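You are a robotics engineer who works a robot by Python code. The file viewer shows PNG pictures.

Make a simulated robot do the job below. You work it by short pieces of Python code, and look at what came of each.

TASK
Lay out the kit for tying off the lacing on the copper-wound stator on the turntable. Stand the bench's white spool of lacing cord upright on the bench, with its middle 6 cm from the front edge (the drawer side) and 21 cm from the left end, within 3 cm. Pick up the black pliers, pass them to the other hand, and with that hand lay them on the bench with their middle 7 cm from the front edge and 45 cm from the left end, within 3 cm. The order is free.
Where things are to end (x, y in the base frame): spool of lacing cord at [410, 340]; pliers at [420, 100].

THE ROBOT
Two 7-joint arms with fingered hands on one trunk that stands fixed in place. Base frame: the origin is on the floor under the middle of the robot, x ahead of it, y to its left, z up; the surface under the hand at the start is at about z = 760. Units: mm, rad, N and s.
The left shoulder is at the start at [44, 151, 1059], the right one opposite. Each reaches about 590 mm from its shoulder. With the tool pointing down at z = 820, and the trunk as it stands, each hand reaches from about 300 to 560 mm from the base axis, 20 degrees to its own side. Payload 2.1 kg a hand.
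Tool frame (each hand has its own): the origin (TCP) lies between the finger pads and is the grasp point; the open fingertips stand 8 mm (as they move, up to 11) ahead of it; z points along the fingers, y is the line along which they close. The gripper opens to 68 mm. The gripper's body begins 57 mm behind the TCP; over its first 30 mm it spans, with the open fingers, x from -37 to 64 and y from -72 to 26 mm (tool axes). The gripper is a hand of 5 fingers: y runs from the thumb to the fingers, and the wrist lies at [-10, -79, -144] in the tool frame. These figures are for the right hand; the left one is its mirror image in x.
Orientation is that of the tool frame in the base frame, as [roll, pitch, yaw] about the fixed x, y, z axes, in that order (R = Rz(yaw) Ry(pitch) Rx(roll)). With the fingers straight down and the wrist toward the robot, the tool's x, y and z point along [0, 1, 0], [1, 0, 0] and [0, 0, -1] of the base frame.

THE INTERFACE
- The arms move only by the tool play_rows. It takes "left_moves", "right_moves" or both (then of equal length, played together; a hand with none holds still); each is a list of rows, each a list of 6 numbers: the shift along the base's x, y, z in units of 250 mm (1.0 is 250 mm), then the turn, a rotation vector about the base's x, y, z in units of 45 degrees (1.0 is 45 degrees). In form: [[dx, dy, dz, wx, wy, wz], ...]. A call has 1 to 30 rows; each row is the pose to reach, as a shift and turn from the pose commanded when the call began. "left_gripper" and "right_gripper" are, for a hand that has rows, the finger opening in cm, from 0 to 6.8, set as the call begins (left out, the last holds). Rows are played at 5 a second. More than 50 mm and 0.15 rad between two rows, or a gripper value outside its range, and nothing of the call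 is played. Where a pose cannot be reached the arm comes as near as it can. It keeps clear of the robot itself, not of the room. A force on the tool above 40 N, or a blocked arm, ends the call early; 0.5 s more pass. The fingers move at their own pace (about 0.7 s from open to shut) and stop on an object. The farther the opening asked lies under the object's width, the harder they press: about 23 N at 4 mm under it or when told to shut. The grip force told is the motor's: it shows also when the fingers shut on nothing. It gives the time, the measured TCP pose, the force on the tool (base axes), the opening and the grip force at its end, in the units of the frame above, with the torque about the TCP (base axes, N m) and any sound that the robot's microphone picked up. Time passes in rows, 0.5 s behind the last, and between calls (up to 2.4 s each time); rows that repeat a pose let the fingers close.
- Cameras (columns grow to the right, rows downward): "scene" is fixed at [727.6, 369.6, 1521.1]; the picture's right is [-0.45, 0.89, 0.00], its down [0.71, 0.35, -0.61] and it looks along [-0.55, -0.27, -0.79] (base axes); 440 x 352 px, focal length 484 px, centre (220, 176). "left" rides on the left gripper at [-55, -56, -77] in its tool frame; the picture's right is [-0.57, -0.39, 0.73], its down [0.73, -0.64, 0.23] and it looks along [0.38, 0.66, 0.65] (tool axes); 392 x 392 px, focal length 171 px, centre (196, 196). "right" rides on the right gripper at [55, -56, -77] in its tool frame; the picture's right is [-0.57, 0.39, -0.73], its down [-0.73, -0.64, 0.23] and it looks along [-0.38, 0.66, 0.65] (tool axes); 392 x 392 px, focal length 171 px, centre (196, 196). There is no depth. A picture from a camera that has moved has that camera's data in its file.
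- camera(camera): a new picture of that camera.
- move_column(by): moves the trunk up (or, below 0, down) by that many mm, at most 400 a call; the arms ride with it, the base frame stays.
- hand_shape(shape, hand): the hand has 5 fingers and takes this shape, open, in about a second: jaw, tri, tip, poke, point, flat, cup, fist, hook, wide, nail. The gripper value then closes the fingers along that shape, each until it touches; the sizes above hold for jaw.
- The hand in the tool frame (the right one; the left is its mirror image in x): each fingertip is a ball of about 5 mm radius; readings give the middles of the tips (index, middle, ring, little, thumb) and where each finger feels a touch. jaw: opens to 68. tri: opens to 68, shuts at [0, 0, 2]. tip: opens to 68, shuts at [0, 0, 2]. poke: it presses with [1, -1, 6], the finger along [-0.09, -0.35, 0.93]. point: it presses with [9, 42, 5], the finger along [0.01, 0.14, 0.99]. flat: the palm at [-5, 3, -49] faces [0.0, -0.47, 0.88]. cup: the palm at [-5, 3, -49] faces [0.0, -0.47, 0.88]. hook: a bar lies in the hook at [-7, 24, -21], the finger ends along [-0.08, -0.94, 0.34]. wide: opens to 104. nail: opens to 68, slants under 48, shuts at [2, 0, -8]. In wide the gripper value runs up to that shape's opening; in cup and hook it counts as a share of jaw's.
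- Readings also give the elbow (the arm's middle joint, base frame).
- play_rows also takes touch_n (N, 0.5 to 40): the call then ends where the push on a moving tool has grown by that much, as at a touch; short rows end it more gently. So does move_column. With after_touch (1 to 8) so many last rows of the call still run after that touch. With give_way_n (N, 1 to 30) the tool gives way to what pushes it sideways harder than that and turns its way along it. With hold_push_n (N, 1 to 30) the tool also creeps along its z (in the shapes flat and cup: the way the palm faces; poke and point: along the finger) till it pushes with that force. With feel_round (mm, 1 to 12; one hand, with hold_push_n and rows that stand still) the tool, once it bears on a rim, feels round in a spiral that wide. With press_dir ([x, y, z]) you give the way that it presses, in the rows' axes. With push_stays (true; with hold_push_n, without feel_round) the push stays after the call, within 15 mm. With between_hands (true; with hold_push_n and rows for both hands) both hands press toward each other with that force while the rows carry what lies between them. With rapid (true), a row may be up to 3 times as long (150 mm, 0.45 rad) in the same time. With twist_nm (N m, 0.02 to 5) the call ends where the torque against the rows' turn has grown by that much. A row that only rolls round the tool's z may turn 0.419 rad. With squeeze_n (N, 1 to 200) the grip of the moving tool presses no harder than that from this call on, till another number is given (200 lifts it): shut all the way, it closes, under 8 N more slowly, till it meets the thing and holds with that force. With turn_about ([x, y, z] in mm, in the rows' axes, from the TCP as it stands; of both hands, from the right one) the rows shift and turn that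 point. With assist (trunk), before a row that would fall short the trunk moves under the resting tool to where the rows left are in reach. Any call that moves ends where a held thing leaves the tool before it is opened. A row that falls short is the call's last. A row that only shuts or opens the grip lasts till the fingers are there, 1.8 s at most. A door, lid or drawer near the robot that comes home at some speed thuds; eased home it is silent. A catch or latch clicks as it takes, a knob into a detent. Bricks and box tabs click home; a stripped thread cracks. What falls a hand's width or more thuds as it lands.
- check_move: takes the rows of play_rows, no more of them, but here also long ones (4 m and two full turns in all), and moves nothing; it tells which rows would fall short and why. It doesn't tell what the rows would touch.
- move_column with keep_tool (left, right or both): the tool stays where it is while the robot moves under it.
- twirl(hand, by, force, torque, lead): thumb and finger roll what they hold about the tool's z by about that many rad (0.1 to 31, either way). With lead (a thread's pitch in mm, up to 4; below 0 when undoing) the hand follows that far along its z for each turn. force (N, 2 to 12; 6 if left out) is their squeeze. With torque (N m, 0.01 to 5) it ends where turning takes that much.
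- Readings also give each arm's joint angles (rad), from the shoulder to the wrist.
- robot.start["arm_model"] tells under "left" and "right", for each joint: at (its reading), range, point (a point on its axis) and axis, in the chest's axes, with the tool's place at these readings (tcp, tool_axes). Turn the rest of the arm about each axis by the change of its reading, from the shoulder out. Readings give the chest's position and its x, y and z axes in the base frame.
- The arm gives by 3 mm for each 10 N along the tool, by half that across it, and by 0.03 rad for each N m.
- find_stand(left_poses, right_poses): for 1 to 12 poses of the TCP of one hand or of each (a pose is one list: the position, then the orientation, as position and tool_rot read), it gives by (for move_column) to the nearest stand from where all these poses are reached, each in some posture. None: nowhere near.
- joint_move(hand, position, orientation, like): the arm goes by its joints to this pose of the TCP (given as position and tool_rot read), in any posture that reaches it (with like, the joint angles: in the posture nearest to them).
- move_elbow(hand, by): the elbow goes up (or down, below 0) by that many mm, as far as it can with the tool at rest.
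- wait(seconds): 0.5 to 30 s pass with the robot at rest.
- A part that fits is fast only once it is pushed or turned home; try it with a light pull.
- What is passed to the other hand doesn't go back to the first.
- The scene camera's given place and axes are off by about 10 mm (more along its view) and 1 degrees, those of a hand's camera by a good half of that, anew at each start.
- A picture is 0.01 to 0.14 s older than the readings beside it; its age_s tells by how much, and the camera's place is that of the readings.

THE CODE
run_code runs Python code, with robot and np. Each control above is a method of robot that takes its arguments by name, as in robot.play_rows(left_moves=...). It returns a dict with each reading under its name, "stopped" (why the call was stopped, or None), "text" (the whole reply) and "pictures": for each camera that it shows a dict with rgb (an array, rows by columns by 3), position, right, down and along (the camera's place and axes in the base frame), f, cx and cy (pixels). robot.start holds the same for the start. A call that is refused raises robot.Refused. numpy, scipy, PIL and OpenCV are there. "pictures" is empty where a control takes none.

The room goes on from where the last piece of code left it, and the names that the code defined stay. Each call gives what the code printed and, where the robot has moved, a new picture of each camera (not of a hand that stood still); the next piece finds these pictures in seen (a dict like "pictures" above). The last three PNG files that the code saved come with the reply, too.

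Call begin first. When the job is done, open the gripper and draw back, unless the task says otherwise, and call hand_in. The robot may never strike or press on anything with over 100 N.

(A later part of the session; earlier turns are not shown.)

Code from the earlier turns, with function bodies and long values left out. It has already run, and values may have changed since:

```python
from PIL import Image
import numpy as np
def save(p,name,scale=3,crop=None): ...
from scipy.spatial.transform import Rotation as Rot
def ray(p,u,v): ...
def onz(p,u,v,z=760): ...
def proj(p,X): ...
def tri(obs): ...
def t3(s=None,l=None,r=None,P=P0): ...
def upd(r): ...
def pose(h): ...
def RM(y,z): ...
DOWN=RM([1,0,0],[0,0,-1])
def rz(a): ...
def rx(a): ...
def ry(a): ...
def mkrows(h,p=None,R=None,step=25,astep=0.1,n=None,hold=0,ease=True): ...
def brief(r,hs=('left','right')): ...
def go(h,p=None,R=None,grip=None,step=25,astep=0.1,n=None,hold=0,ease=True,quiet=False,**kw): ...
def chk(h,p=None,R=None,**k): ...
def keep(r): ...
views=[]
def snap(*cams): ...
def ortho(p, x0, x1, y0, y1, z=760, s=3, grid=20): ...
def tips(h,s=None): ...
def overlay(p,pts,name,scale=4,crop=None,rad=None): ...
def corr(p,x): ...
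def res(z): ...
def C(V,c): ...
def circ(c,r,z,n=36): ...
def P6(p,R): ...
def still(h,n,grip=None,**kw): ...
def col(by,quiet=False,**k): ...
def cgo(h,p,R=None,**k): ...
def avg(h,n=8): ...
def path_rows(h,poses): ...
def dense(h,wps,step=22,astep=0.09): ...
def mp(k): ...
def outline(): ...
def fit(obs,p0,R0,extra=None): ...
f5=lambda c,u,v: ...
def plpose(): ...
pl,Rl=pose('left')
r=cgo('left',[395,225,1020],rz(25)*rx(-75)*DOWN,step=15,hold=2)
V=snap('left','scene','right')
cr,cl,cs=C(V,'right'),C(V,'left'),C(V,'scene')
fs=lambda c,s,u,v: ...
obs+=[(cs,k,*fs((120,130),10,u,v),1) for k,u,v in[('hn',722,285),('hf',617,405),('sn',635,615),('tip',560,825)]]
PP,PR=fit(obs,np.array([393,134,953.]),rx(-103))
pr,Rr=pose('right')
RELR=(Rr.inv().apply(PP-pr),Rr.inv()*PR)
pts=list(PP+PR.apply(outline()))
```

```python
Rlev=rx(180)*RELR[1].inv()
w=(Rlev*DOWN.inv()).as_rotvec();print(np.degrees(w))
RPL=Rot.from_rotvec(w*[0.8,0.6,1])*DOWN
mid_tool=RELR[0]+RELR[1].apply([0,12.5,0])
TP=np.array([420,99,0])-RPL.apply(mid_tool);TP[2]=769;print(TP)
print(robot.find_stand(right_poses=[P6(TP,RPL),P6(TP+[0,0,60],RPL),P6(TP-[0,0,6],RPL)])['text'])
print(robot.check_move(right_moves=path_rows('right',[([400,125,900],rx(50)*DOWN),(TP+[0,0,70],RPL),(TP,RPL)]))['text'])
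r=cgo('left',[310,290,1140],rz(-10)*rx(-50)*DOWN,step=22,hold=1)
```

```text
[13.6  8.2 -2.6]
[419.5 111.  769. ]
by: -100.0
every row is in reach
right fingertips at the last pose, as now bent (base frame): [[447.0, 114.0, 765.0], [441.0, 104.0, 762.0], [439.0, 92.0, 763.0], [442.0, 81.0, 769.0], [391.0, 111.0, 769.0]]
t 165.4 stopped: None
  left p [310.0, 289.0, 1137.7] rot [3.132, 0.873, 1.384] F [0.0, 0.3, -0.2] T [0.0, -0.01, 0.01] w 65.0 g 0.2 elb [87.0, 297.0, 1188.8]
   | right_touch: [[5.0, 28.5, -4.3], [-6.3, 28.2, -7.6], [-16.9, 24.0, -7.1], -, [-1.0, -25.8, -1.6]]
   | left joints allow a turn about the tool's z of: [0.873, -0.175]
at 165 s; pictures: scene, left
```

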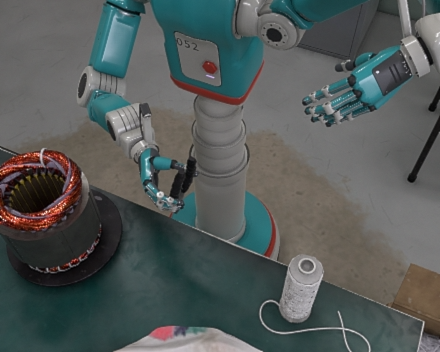

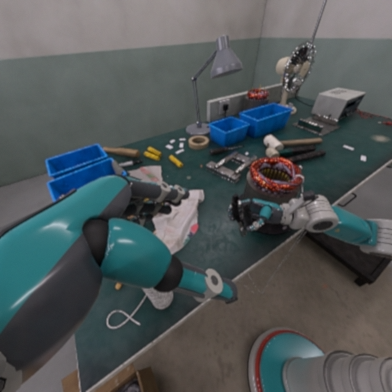

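```python
r=col(-60)
W=dense('right',[([402,128,880],rx(50)*DOWN)],step=10,astep=0.07)
rows=path_rows('right',W+[W[-1]])
c=robot.check_move(right_moves=rows);print(c['text']);assert 'every row' in c['text']
r=upd(robot.play_rows(right_moves=rows,squeeze_n=14));brief(r,('right',))
r=col(-40)
W=dense('right',[([418,114,815],RPL)],step=10,astep=0.07)
rows=path_rows('right',W+[W[-1]]*2)
c=robot.check_move(right_moves=rows);print(c['text']);assert 'every row' in c['text']
r=upd(robot.play_rows(right_moves=rows));brief(r,('right',));print(r['right_fingertips'],r.get('right_mean force'))
V=snap('left','scene','right')
pr,Rr=pose('right');PP=pr+Rr.apply(RELR[0]);PR=Rr*RELR[1]
pts=list(PP+PR.apply(outline()))
overlay(C(V,'right'),pts,'a.png',4,(60,100,320,340));overlay(C(V,'left'),pts,'b.png',7,(180,130,340,290));overlay(C(V,'scene'),pts,'c.png',6,(60,150,240,310))
```

```text
t 166.8 stopped: None
  left p [309.9, 290.2, 1079.5] rot [3.132, 0.873, 1.384] F [-0.3, -0.3, -0.2] T [0.0, 0.01, 0.01] w 65.0 g 0.1 elb [79.7, 306.3, 1118.4]
  right p [391.8, 135.5, 891.9] rot [-1.368, -1.5, -0.174] F [0.5, -0.5, -0.6] T [0.03, 0.0, 0.04] w 40.8 g 17.1 elb [202.8, -159.1, 801.4]
   | right_touch: [[4.1, 29.7, -3.5], [-7.1, 28.0, -7.6], [-16.3, 23.7, -6.7], -, [0.7, -26.2, -1.5]]
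  chest [40.1, 3.0, 970.1]
every row is in reach
right fingertips at the last pose, as now bent (base frame): [[431.0, 133.0, 882.0], [426.0, 126.0, 874.0], [425.0, 117.0, 866.0], [428.0, 105.0, 864.0], [375.0, 131.0, 880.0]]
t 169.6 stopped: None
  right p [402.9, 128.6, 879.1] rot [-3.136, -0.871, 1.568] F [0.2, 0.2, 0.0] T [0.01, 0.0, 0.01] w 41.3 g 13.7 elb [263.8, -169.0, 889.4]
   | right_touch: [[4.9, 29.4, -4.1], [-7.5, 28.5, -7.0], [-16.6, 23.2, -6.8], -, [-0.4, -27.2, -2.0]]
   | right joints allow a turn about the tool's z of: [1.745, -0.873]
t 170.8 stopped: None
  left p [309.7, 290.7, 1039.0] rot [3.132, 0.873, 1.384] F [-0.3, 0.2, -0.5] T [-0.04, 0.04, 0.0] w 65.0 g 0.0 elb [81.5, 311.6, 1075.6]
  right p [402.8, 129.9, 841.4] rot [-3.139, -0.871, 1.57] F [0.4, -0.3, -0.8] T [0.0, -0.02, 0.02] w 42.5 g 14.3 elb [273.7, -179.8, 871.1]
   | right_touch: [[3.4, 29.2, -3.7], [-6.3, 24.8, -3.9], [-17.0, 23.4, -6.3], -, [0.0, -26.8, -2.5]]
  chest [47.2, 2.4, 931.8]
every row is in reach
right fingertips at the last pose, as now bent (base frame): [[445.0, 116.0, 809.0], [440.0, 106.0, 809.0], [439.0, 95.0, 809.0], [442.0, 83.0, 814.0], [390.0, 114.0, 814.0]]
t 173.4 stopped: None
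  right p [416.8, 111.0, 812.6] rot [-3.051, -0.187, 1.525] F [0.1, 0.6, -0.4] T [-0.02, 0.01, 0.02] w 42.1 g 14.0 elb [276.4, -115.5, 933.3]
   | right_touch: [[4.7, 29.0, -4.4], [-6.1, 26.0, -4.4], [-15.8, 22.4, -6.4], -, [0.5, -26.3, -1.8]]
   | right joints allow a turn about the tool's z of: [0.698, -1.047]
[[4.3, 29.0, 1.9], [-7.5, 23.2, 1.8], [-18.3, 21.8, 0.5], [-28.0, 24.9, -8.4], [0.1, -27.8, 3.2]] [-0.06, 0.44, 0.21]
view 34
at 173 s; pictures: scene, right, left, a.png, b.png, c.png
```

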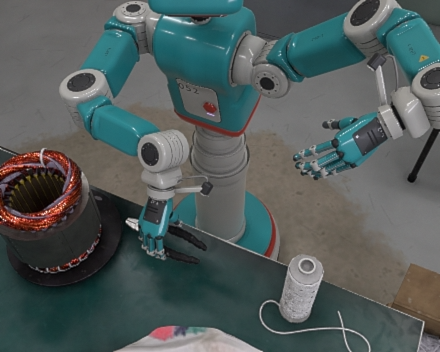

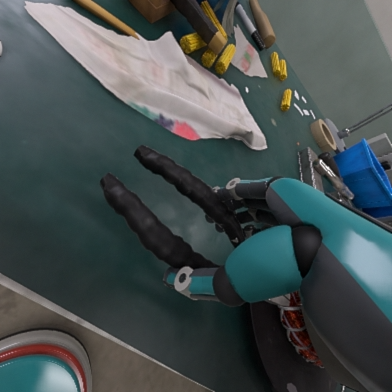

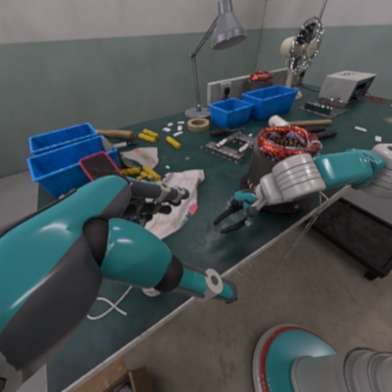

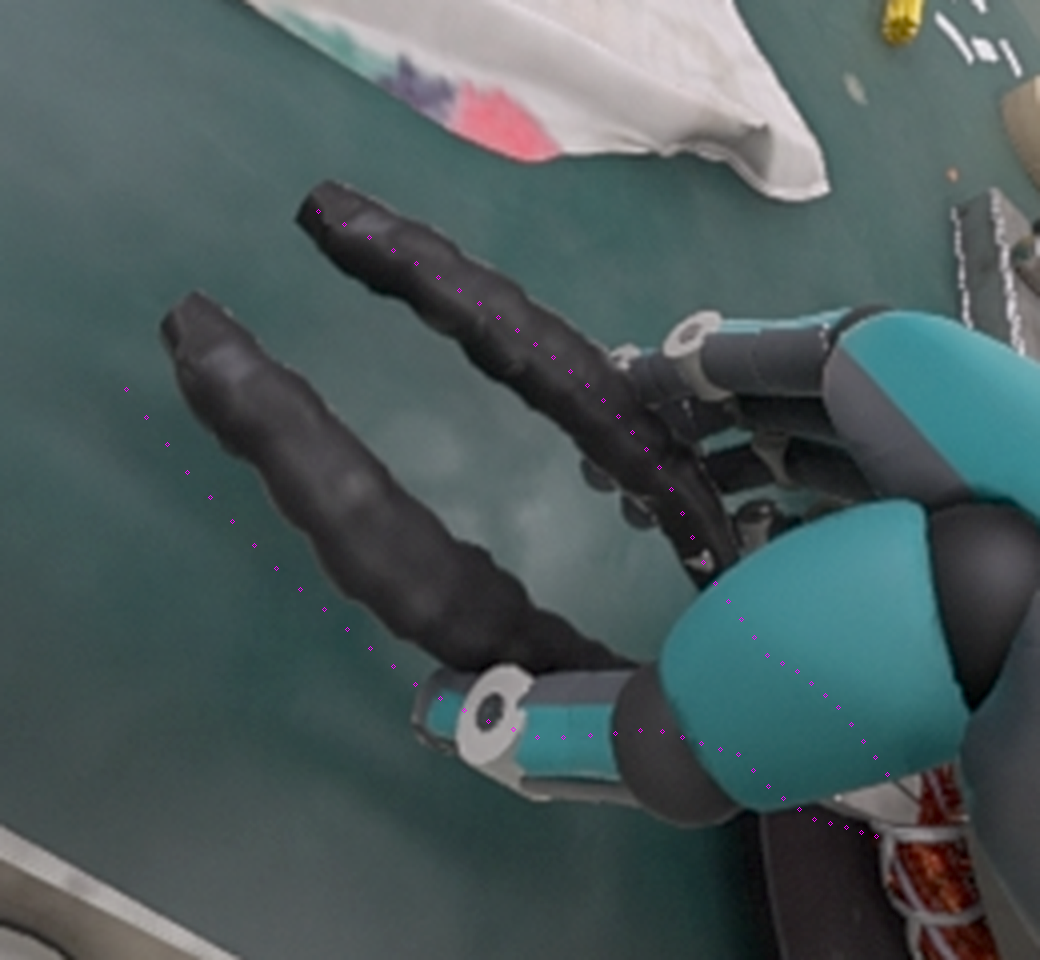

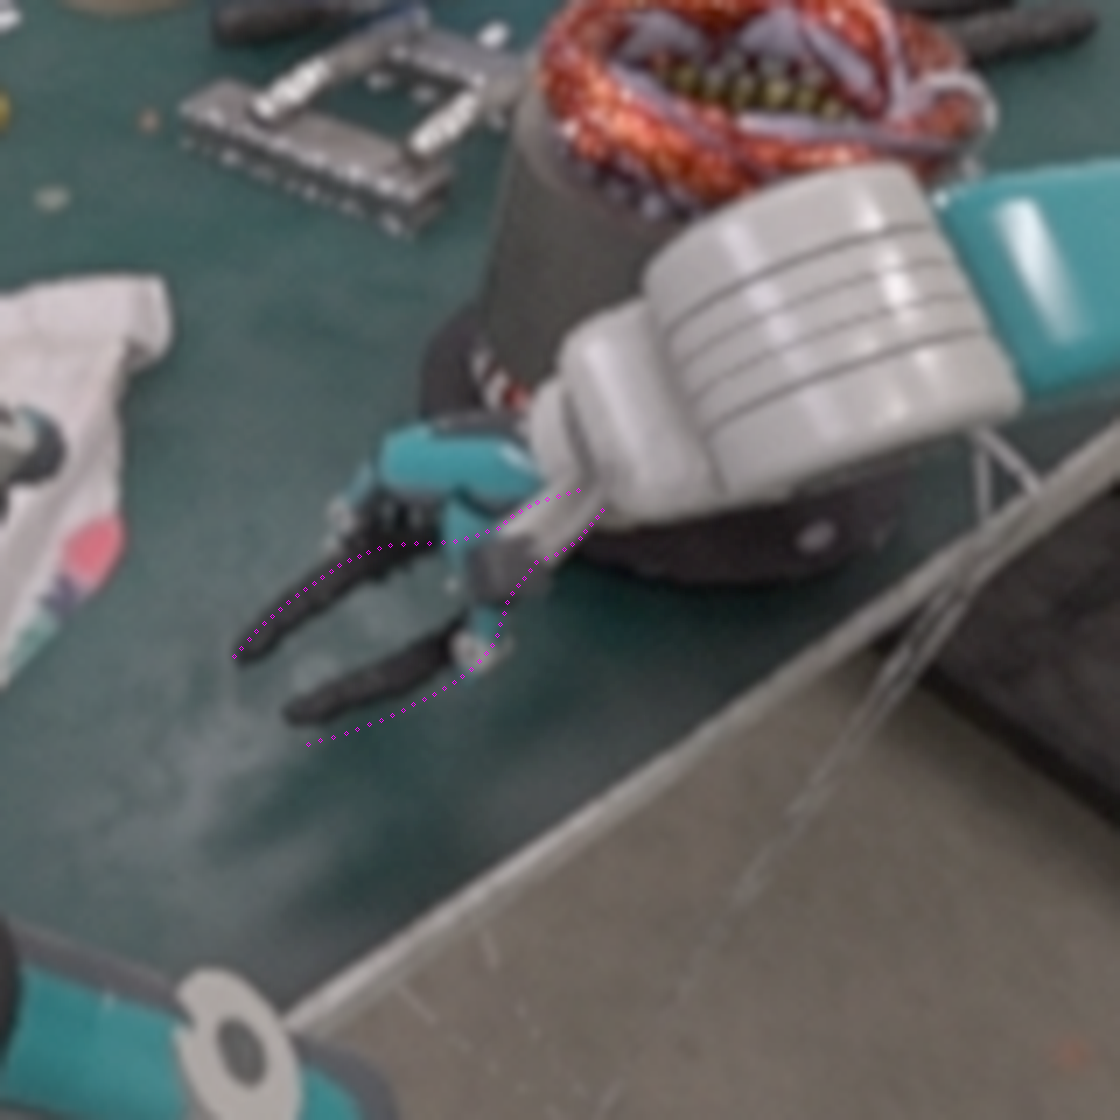

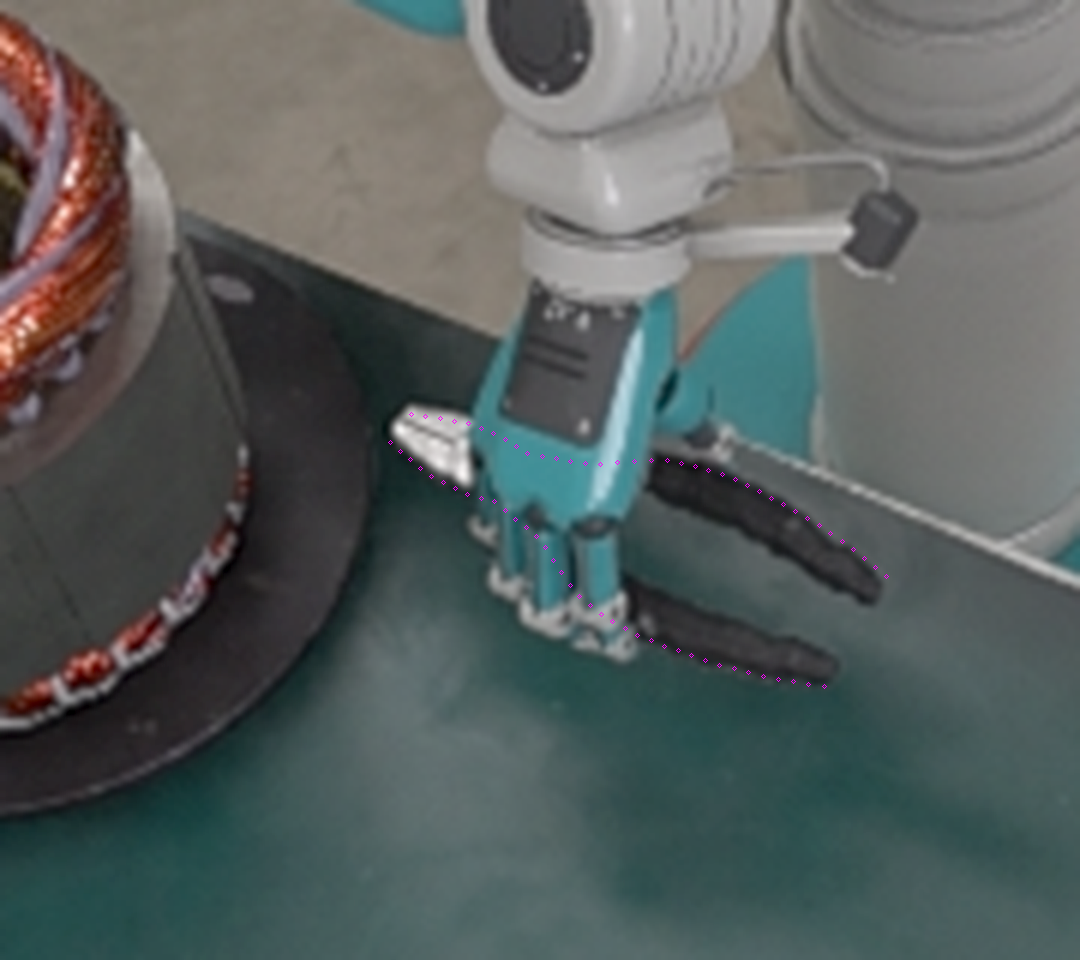

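```python
r=cgo('right',[420,112,787],RPL,step=7,hold=2)
r=go('right',[420,112,765],RPL,step=2.5,ease=False,hold=2,touch_n=2.5)
print(tips('right'))
V=snap('left','scene','right')
pr,Rr=pose('right');PP=pr+Rr.apply(RELR[0]);PR=Rr*RELR[1];print('middle',PP+PR.apply([0,12.5,0]))
overlay(C(V,'right'),[],'a.png',4,(60,100,320,340));overlay(C(V,'scene'),list(PP+PR.apply(outline())),'c.png',6,(60,170,240,310))
```

```text
t 174.8 stopped: None
  right p [420.5, 114.3, 788.3] rot [-3.048, -0.188, 1.515] F [0.5, 0.5, 0.0] T [0.01, 0.03, 0.0] w 42.1 g 14.0 elb [280.8, -111.5, 925.5]
   | right_touch: [[4.4, 28.8, -3.2], [-5.9, 26.0, -4.4], [-16.5, 22.6, -6.8], -, [1.1, -27.3, -3.0]]
   | right joints allow a turn about the tool's z of: [0.524, -1.047]
t 177.2 stopped: stopped in row 9 (right hand): the force on the tool changed by as much as was asked; the commanded pose now lies on the row's line, as far along as the tool got
  right p [419.1, 113.7, 771.2] rot [-3.049, -0.188, 1.516] F [0.3, 0.3, -0.6] T [-0.02, -0.08, 0.03] w 42.1 g 13.6 elb [276.7, -113.4, 916.2]
   | right_touch: [[5.2, 29.5, -4.7], [-9.1, 21.7, 3.7], [-17.3, 22.5, -3.7], -, [0.0, -27.5, -2.2]]
   | right joints allow a turn about the tool's z of: [0.524, -0.873]
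   | stopped in row 9 (right hand): the force on the tool changed by as much as was asked; the commanded pose now lies on the row's line, as far along as the tool got
[[448.  117.2 767.5]
 [441.6 105.8 765.9]
 [439.8  95.  765.3]
 [443.1  83.7 771.9]
 [391.2 115.4 770.6]]
view 35
middle [419.6 101.7 776.7]
at 177 s; pictures: scene, right, a.png, c.png
```

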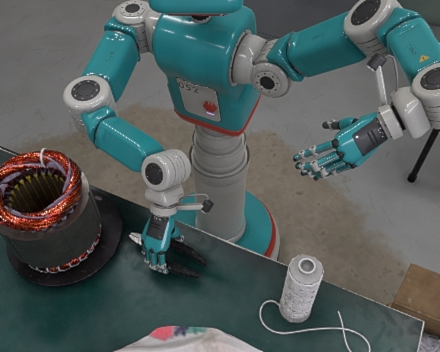

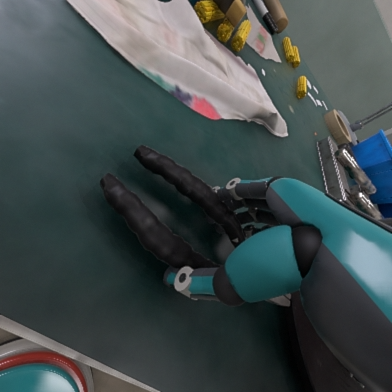

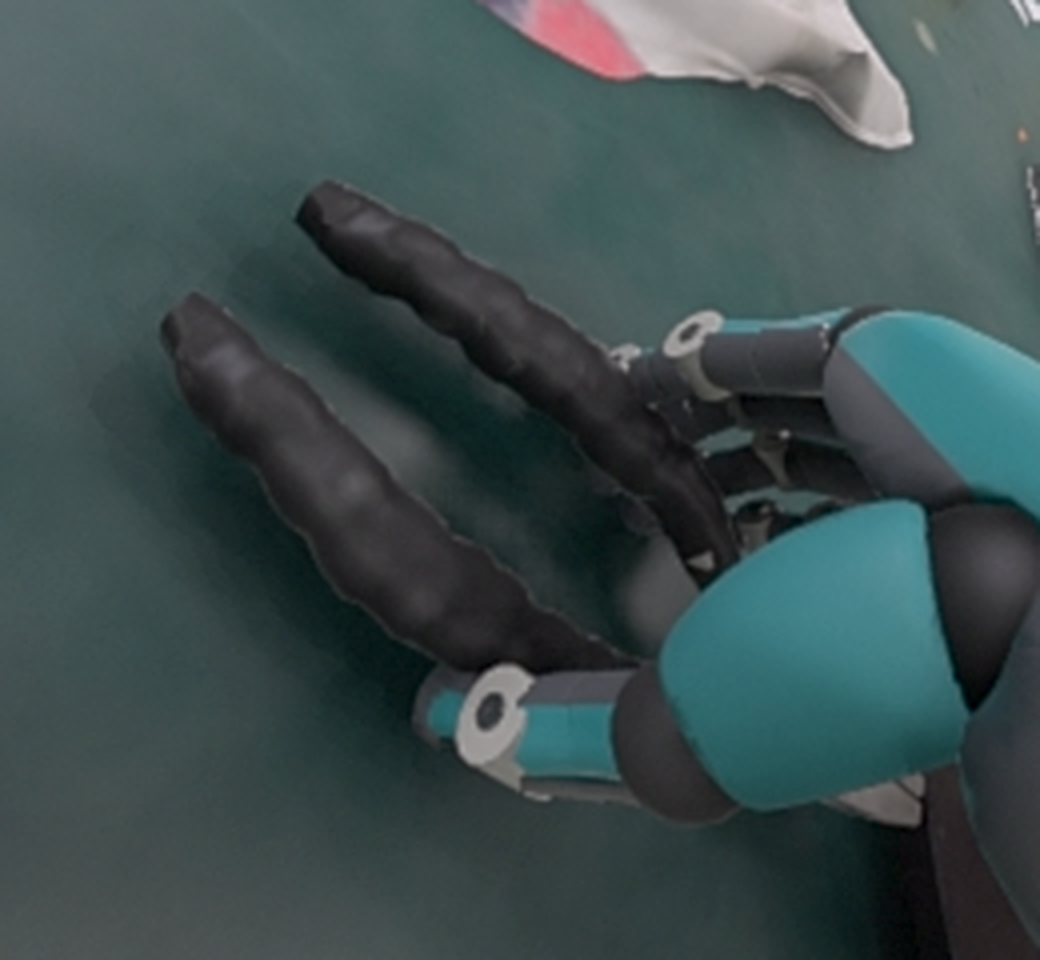

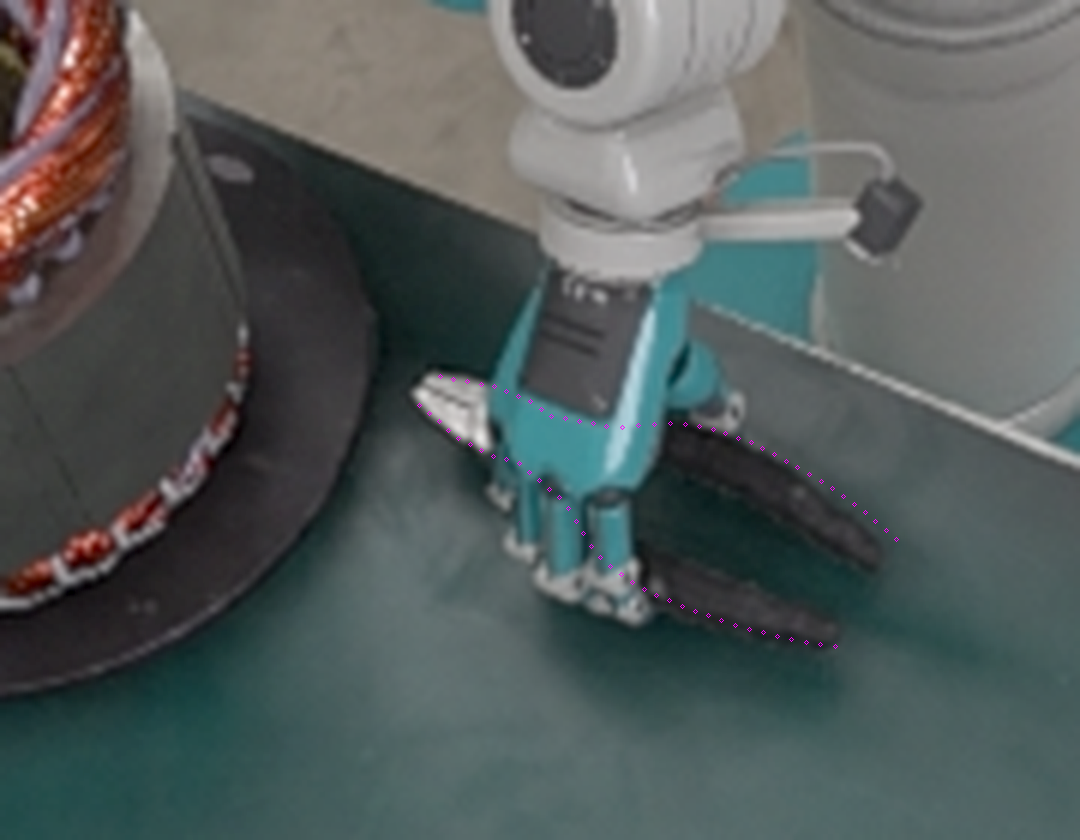

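```python
r=still('right',5,0,squeeze_n=3)
r=still('right',5,0,squeeze_n=1)
V=snap('right');overlay(C(V,'right'),[],'a.png',3,(60,100,320,340))
w=r['right_width']
for g in (max(5.2,w/10+0.35),max(5.6,w/10+0.7),6.2,6.8):
    r=still('right',3,min(g,6.8))
V=snap('left','scene','right')
overlay(C(V,'right'),[],'b.png',4,(60,100,320,340));overlay(C(V,'scene'),list(tips('right')),'c.png',6,(60,170,240,310))
```

```text
t 178.7 stopped: None
  right p [418.7, 113.7, 771.5] rot [-3.049, -0.188, 1.515] F [-1.1, 0.0, 1.1] T [-0.04, -0.03, 0.0] w 49.7 g 3.2 elb [276.7, -113.4, 916.2]
   | right_touch: [[5.5, 27.5, -8.4], [-8.8, 24.4, 6.6], -, -, [-0.1, -28.3, -2.2]]
   | right joints allow a turn about the tool's z of: [0.524, -0.873]
  tips [[4.0, 30.3, 3.1], [-7.3, 23.9, 2.4], [-18.5, 23.4, -0.7], [-28.0, 24.9, -8.4], [-0.5, -29.7, 2.3]] mean [-0.48, -0.17, 0.99]
t 179.9 stopped: None
  right p [421.3, 112.7, 770.9] rot [-3.049, -0.188, 1.515] F [0.2, -0.5, 2.2] T [-0.06, -0.05, -0.01] w 48.4 g 1.2 elb [276.7, -113.4, 916.2]
   | right_touch: [[6.5, 26.8, -4.2], [-9.5, 26.7, 6.4], [-17.4, 22.4, -5.4], -, [-0.4, -27.3, 3.7]]
   | right joints allow a turn about the tool's z of: [0.524, -0.873]
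  tips [[3.9, 28.7, 3.0], [-7.0, 26.1, 2.0], [-18.5, 23.4, -0.7], [-28.0, 24.9, -8.4], [-0.4, -31.1, 2.2]] mean [-0.63, -0.05, 1.34]
view 36
t 181.0 stopped: None
  right p [421.2, 112.8, 770.6] rot [-3.047, -0.188, 1.515] F [-1.1, 0.5, 1.8] T [0.01, -0.05, -0.04] w 49.9 g 0.1 elb [276.7, -113.4, 916.2]
   | right_touch: [-, [-9.5, 25.4, 6.5], [-20.1, 25.1, 2.7], -, -]
   | right joints allow a turn about the tool's z of: [0.524, -0.873]
  tips [[4.5, 31.5, 2.7], [-7.0, 26.1, 2.0], [-18.5, 24.1, 0.0], [-28.6, 27.3, -7.6], [0.1, -32.3, 2.1]] mean [-0.24, -0.06, 1.84]
t 182.1 stopped: None
  right p [421.2, 112.6, 771.3] rot [-3.049, -0.188, 1.515] F [0.0, 0.0, 2.3] T [-0.06, -0.09, -0.05] w 54.9 g 0.1 elb [276.7, -113.4, 916.2]
   | right_touch: [-, [-8.8, 31.5, 7.2], [-17.5, 24.8, -1.4], -, -]
   | right joints allow a turn about the tool's z of: [0.524, -0.873]
  tips [[3.2, 33.4, 2.7], [-7.3, 31.1, 2.2], [-19.4, 27.9, -0.3], [-28.7, 28.3, -8.1], [0.4, -34.1, 2.6]] mean [-0.75, -0.28, 2.32]
t 183.5 stopped: None
  right p [421.6, 112.8, 771.4] rot [-3.052, -0.186, 1.516] F [-1.0, 0.5, 4.3] T [-0.05, -0.12, -0.02] w 63.7 g 0.1 elb [276.7, -113.4, 916.2]
   | right_touch: [-, [-9.6, 41.9, 7.5], -, -, -]
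   | right joints allow a turn about the tool's z of: [0.524, -0.873]
  tips [[3.5, 36.3, 3.3], [-6.5, 40.7, 2.2], [-18.3, 35.9, 0.3], [-28.0, 33.2, -10.5], [-0.3, -37.7, 2.3]] mean [-1.55, 0.24, 4.03]
t 189.1 stopped: None
  right p [420.9, 112.4, 771.8] rot [-3.056, -0.185, 1.517] F [1.8, -0.4, 4.6] T [-0.04, -0.2, 0.01] w 63.6 g 0.0 elb [278.0, -114.1, 918.4]
   | right_touch: [-, [-10.4, 41.1, 8.2], -, -, -]
   | right joints allow a turn about the tool's z of: [0.524, -0.873]
  tips [[3.9, 37.7, 2.8], [-7.0, 39.3, 3.2], [-18.9, 38.5, -0.2], [-28.7, 36.9, -13.0], [-0.2, -38.9, 1.0]] mean [0.78, 0.05, 4.51]
view 37
at 189 s; pictures: scene, right, a.png, b.png, c.png
```

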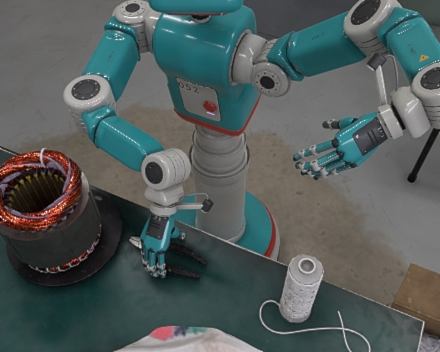

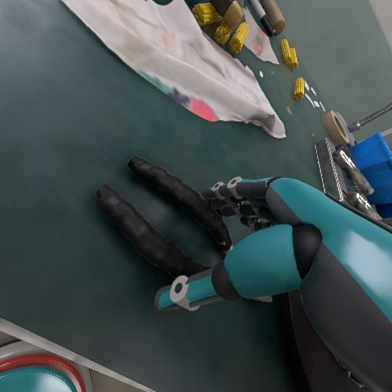

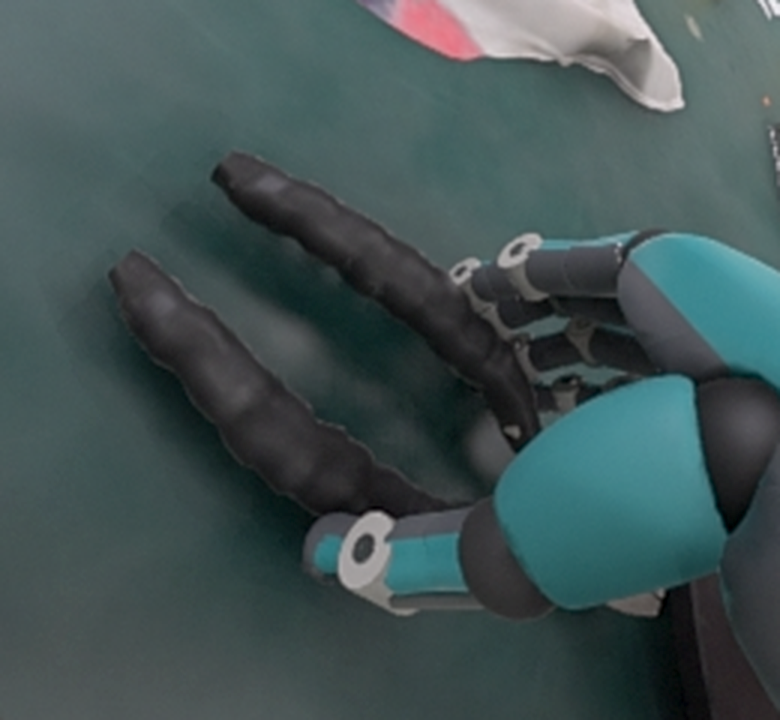

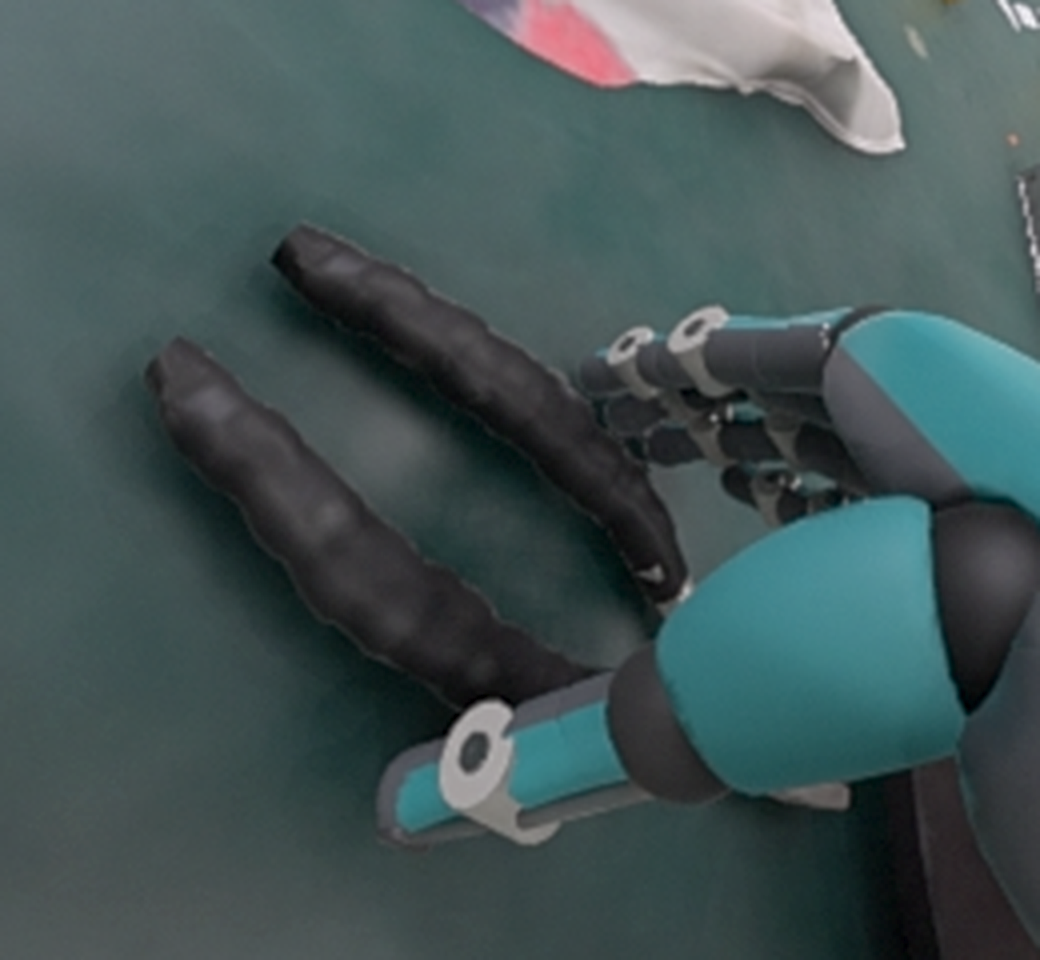

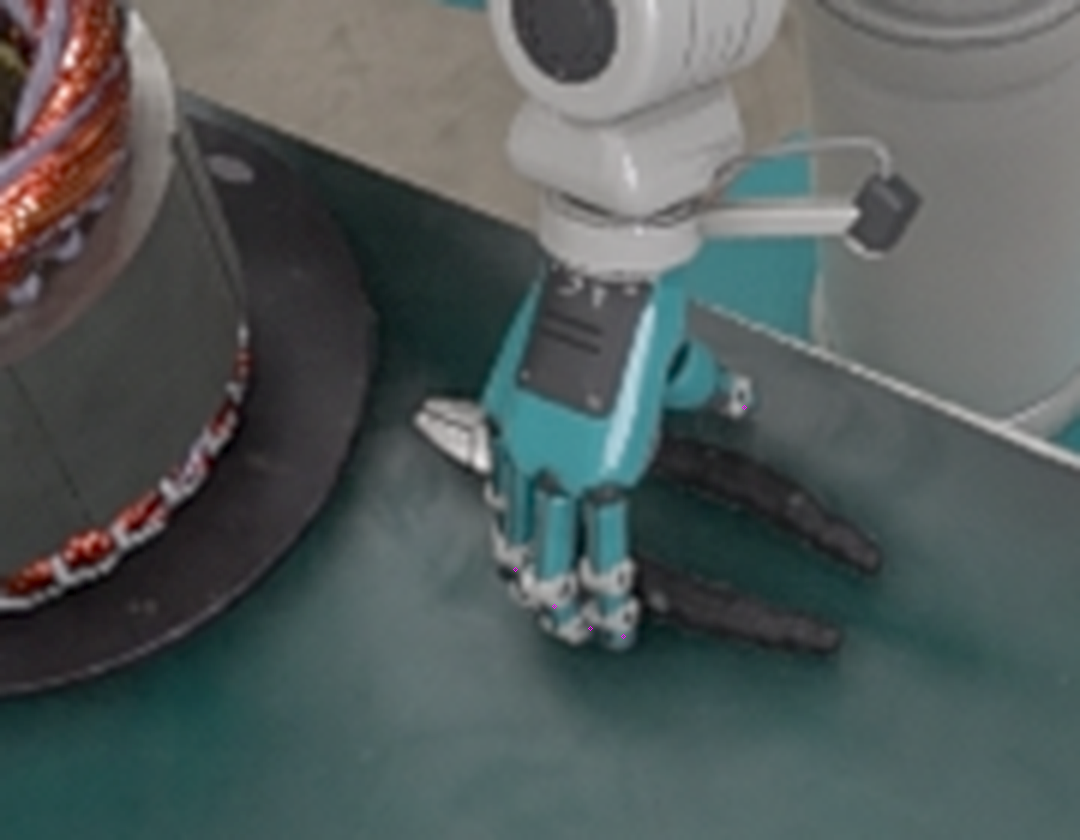

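```python
p=pose('right')[0]
r=go('right',p+[0,0,35],None,step=6,hold=1)
r=col(100)
r=cgo('right',[345,60,940],RPL,step=15,hold=2)
V=snap('left','scene','right')
Image.fromarray(ortho(C(V,'scene'),330,560,-60,560,767,s=2)).save('a.png')
Image.fromarray(ortho(C(V,'right'),330,520,-20,220,767,s=4)).save('b.png')
pts=circ((414,335),25,760)+circ((414,335),25,899)+circ((414,335),11.5,912,16)
overlay(C(V,'scene'),pts,'c.png',3)
```

```text
t 191.0 stopped: None
  right p [420.9, 111.8, 805.6] rot [-3.049, -0.188, 1.515] F [0.4, 0.4, 0.8] T [0.03, 0.02, 0.02] w 63.9 g 0.0 elb [279.0, -112.3, 934.4]
   | right joints allow a turn about the tool's z of: [0.524, -1.047]
t 192.8 stopped: None
  left p [311.3, 290.4, 1138.0] rot [3.134, 0.873, 1.386] F [-0.1, 0.3, 0.7] T [0.0, 0.0, -0.06] w 65.0 g 0.1 elb [78.9, 313.1, 1174.1]
  right p [422.0, 112.5, 906.6] rot [-3.053, -0.188, 1.516] F [-0.9, 0.9, -0.4] T [-0.01, -0.01, 0.05] w 63.9 g 0.2 elb [258.4, -107.6, 1054.7]
  chest [33.0, 2.7, 1032.1]
t 195.1 stopped: None
  right p [342.2, 60.1, 940.3] rot [-3.047, -0.182, 1.513] F [-1.3, 0.2, 0.2] T [-0.01, 0.03, 0.03] w 63.9 g 0.0 elb [257.3, -178.1, 1087.7]
   | right joints allow a turn about the tool's z of: [1.745, -1.222]
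view 38
at 195 s; pictures: scene, right, left, a.png, b.png, c.png
```

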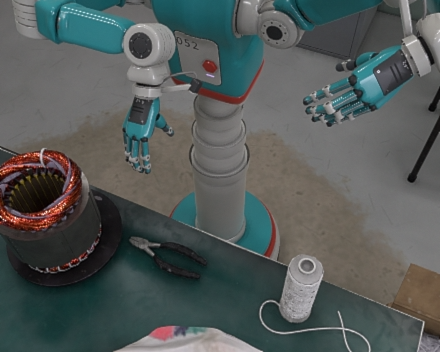

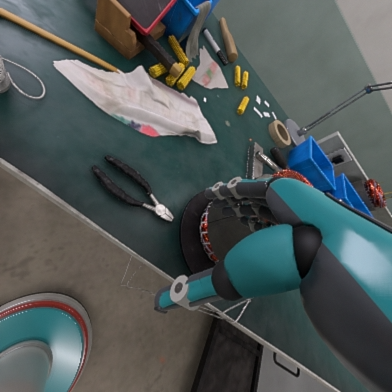

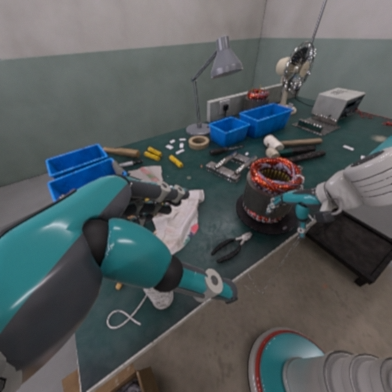

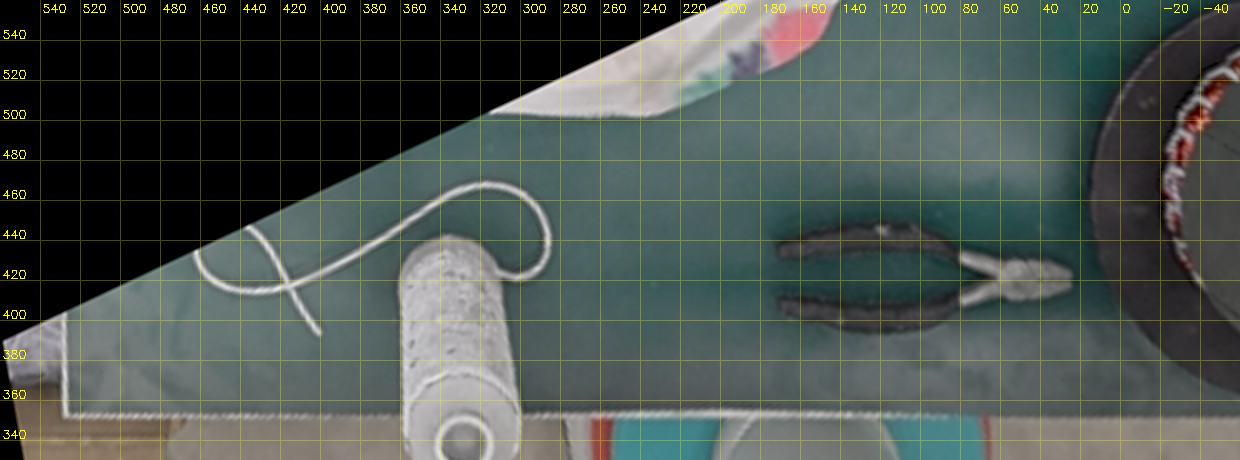

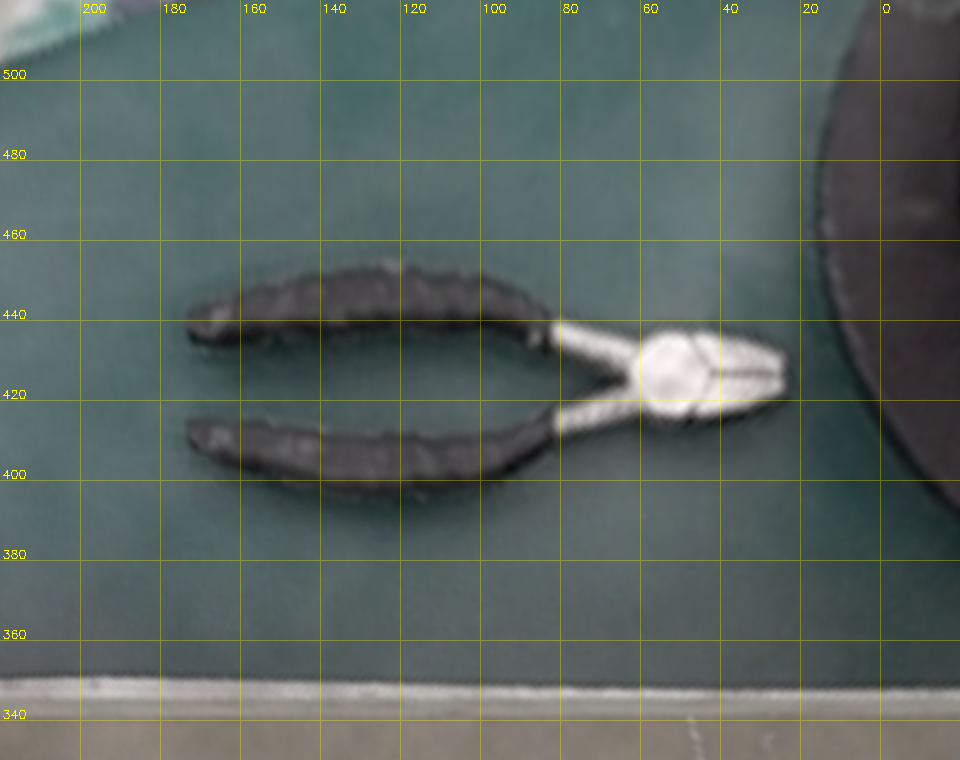

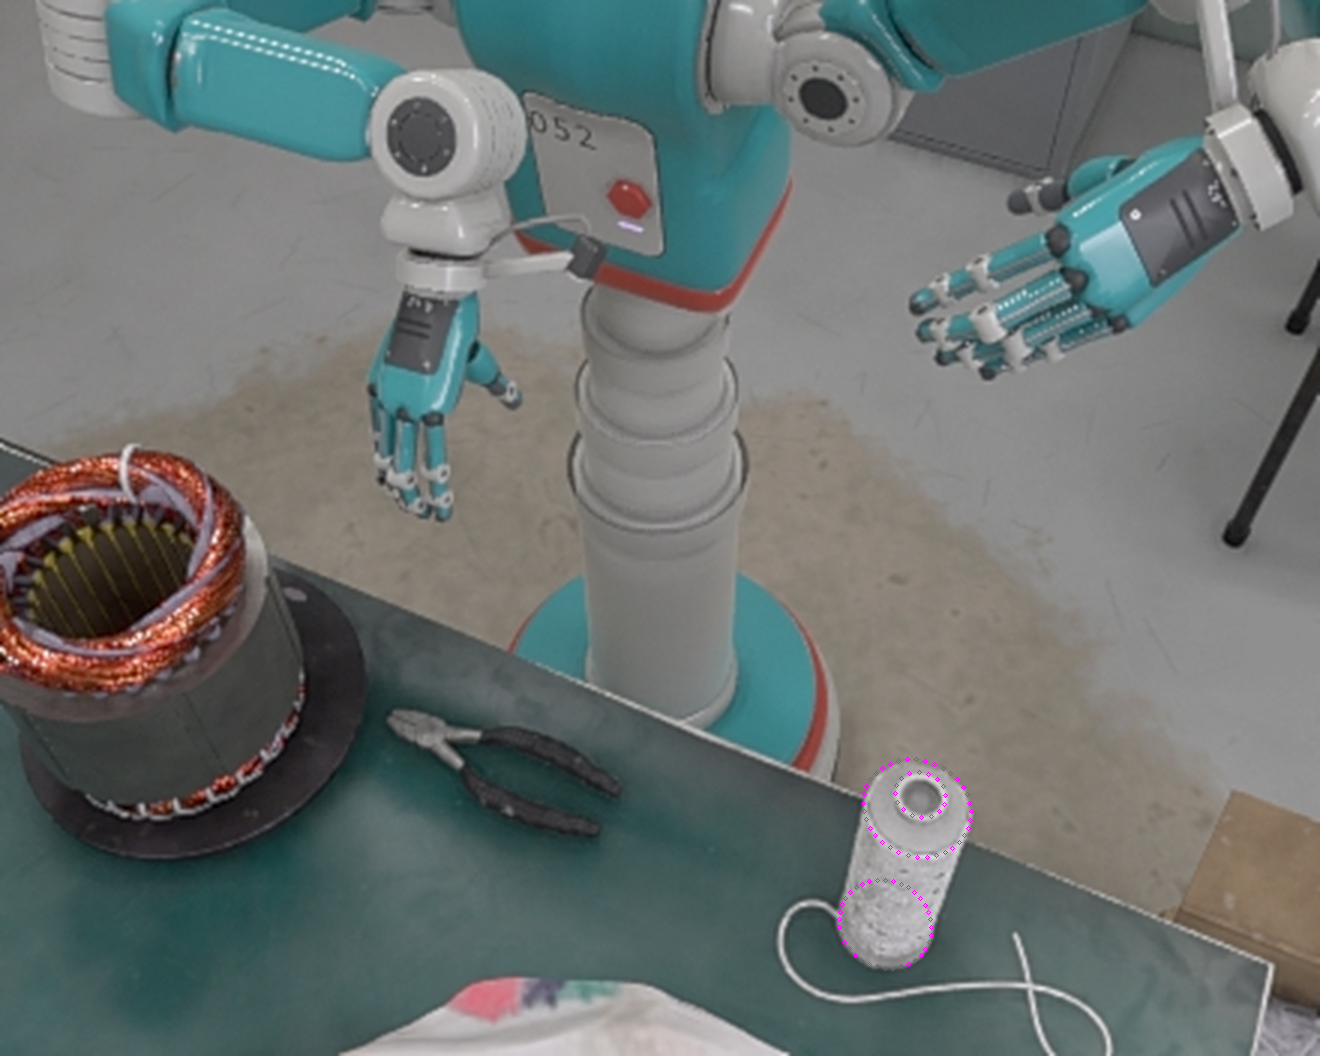

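```python
r=cgo('right',[315,0,1020],DOWN,step=18,hold=2)
r=upd(robot.wait(seconds=2));brief(r)
V2=snap('scene')
a=np.asarray(V2['scene']['rgb']).astype(float);b=np.asarray(views[0]['scene']['rgb']).astype(float);c=np.asarray(V['scene']['rgb']).astype(float)
d1=np.clip(np.abs(a-b).mean(2)*4,0,255);d2=np.clip(np.abs(a-c).mean(2)*4,0,255)
Image.fromarray(np.c_[d1,d2].astype(np.uint8)).resize((1320,528)).save('a.png')
```

```text
t 197.2 stopped: None
  right p [317.9, -0.6, 1020.6] rot [-3.138, -0.007, 1.572] F [0.3, -0.3, -0.3] T [0.0, -0.01, 0.02] w 63.9 g 0.0 elb [230.3, -216.8, 1135.8]
   | right joints allow a turn about the tool's z of: [1.92, -1.222]
t 199.2 stopped: None
  left p [309.7, 290.1, 1138.7] rot [3.132, 0.873, 1.384] F [-1.3, -0.4, -0.2] T [0.03, 0.02, 0.0] w 65.0 g 0.1 elb [80.8, 311.6, 1176.7]
  right p [317.8, -0.4, 1020.4] rot [-3.138, -0.007, 1.572] F [-0.6, 0.0, 0.4] T [0.04, 0.01, -0.05] w 63.9 g 0.1 elb [231.2, -211.9, 1134.0]
view 39
at 199 s; pictures: scene, right, a.png
```

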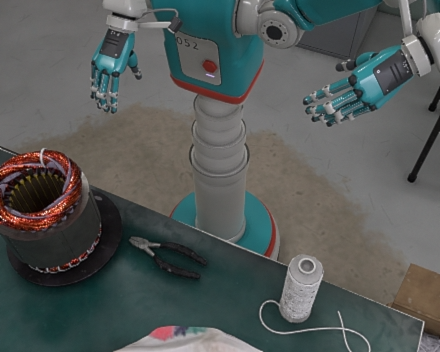

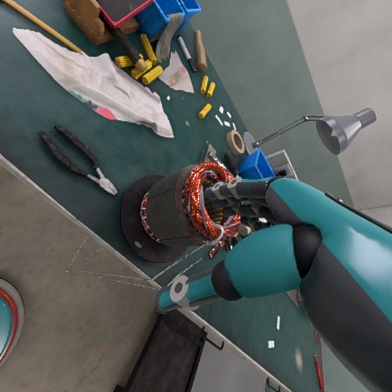

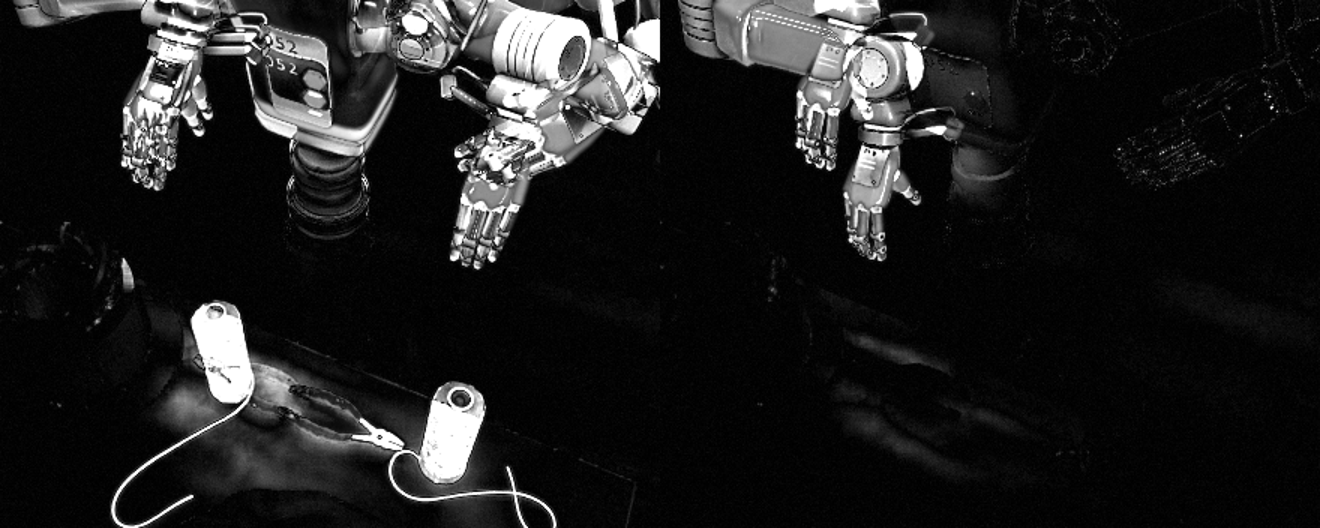

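Request:
hand_in()

```text
Handed in.
```

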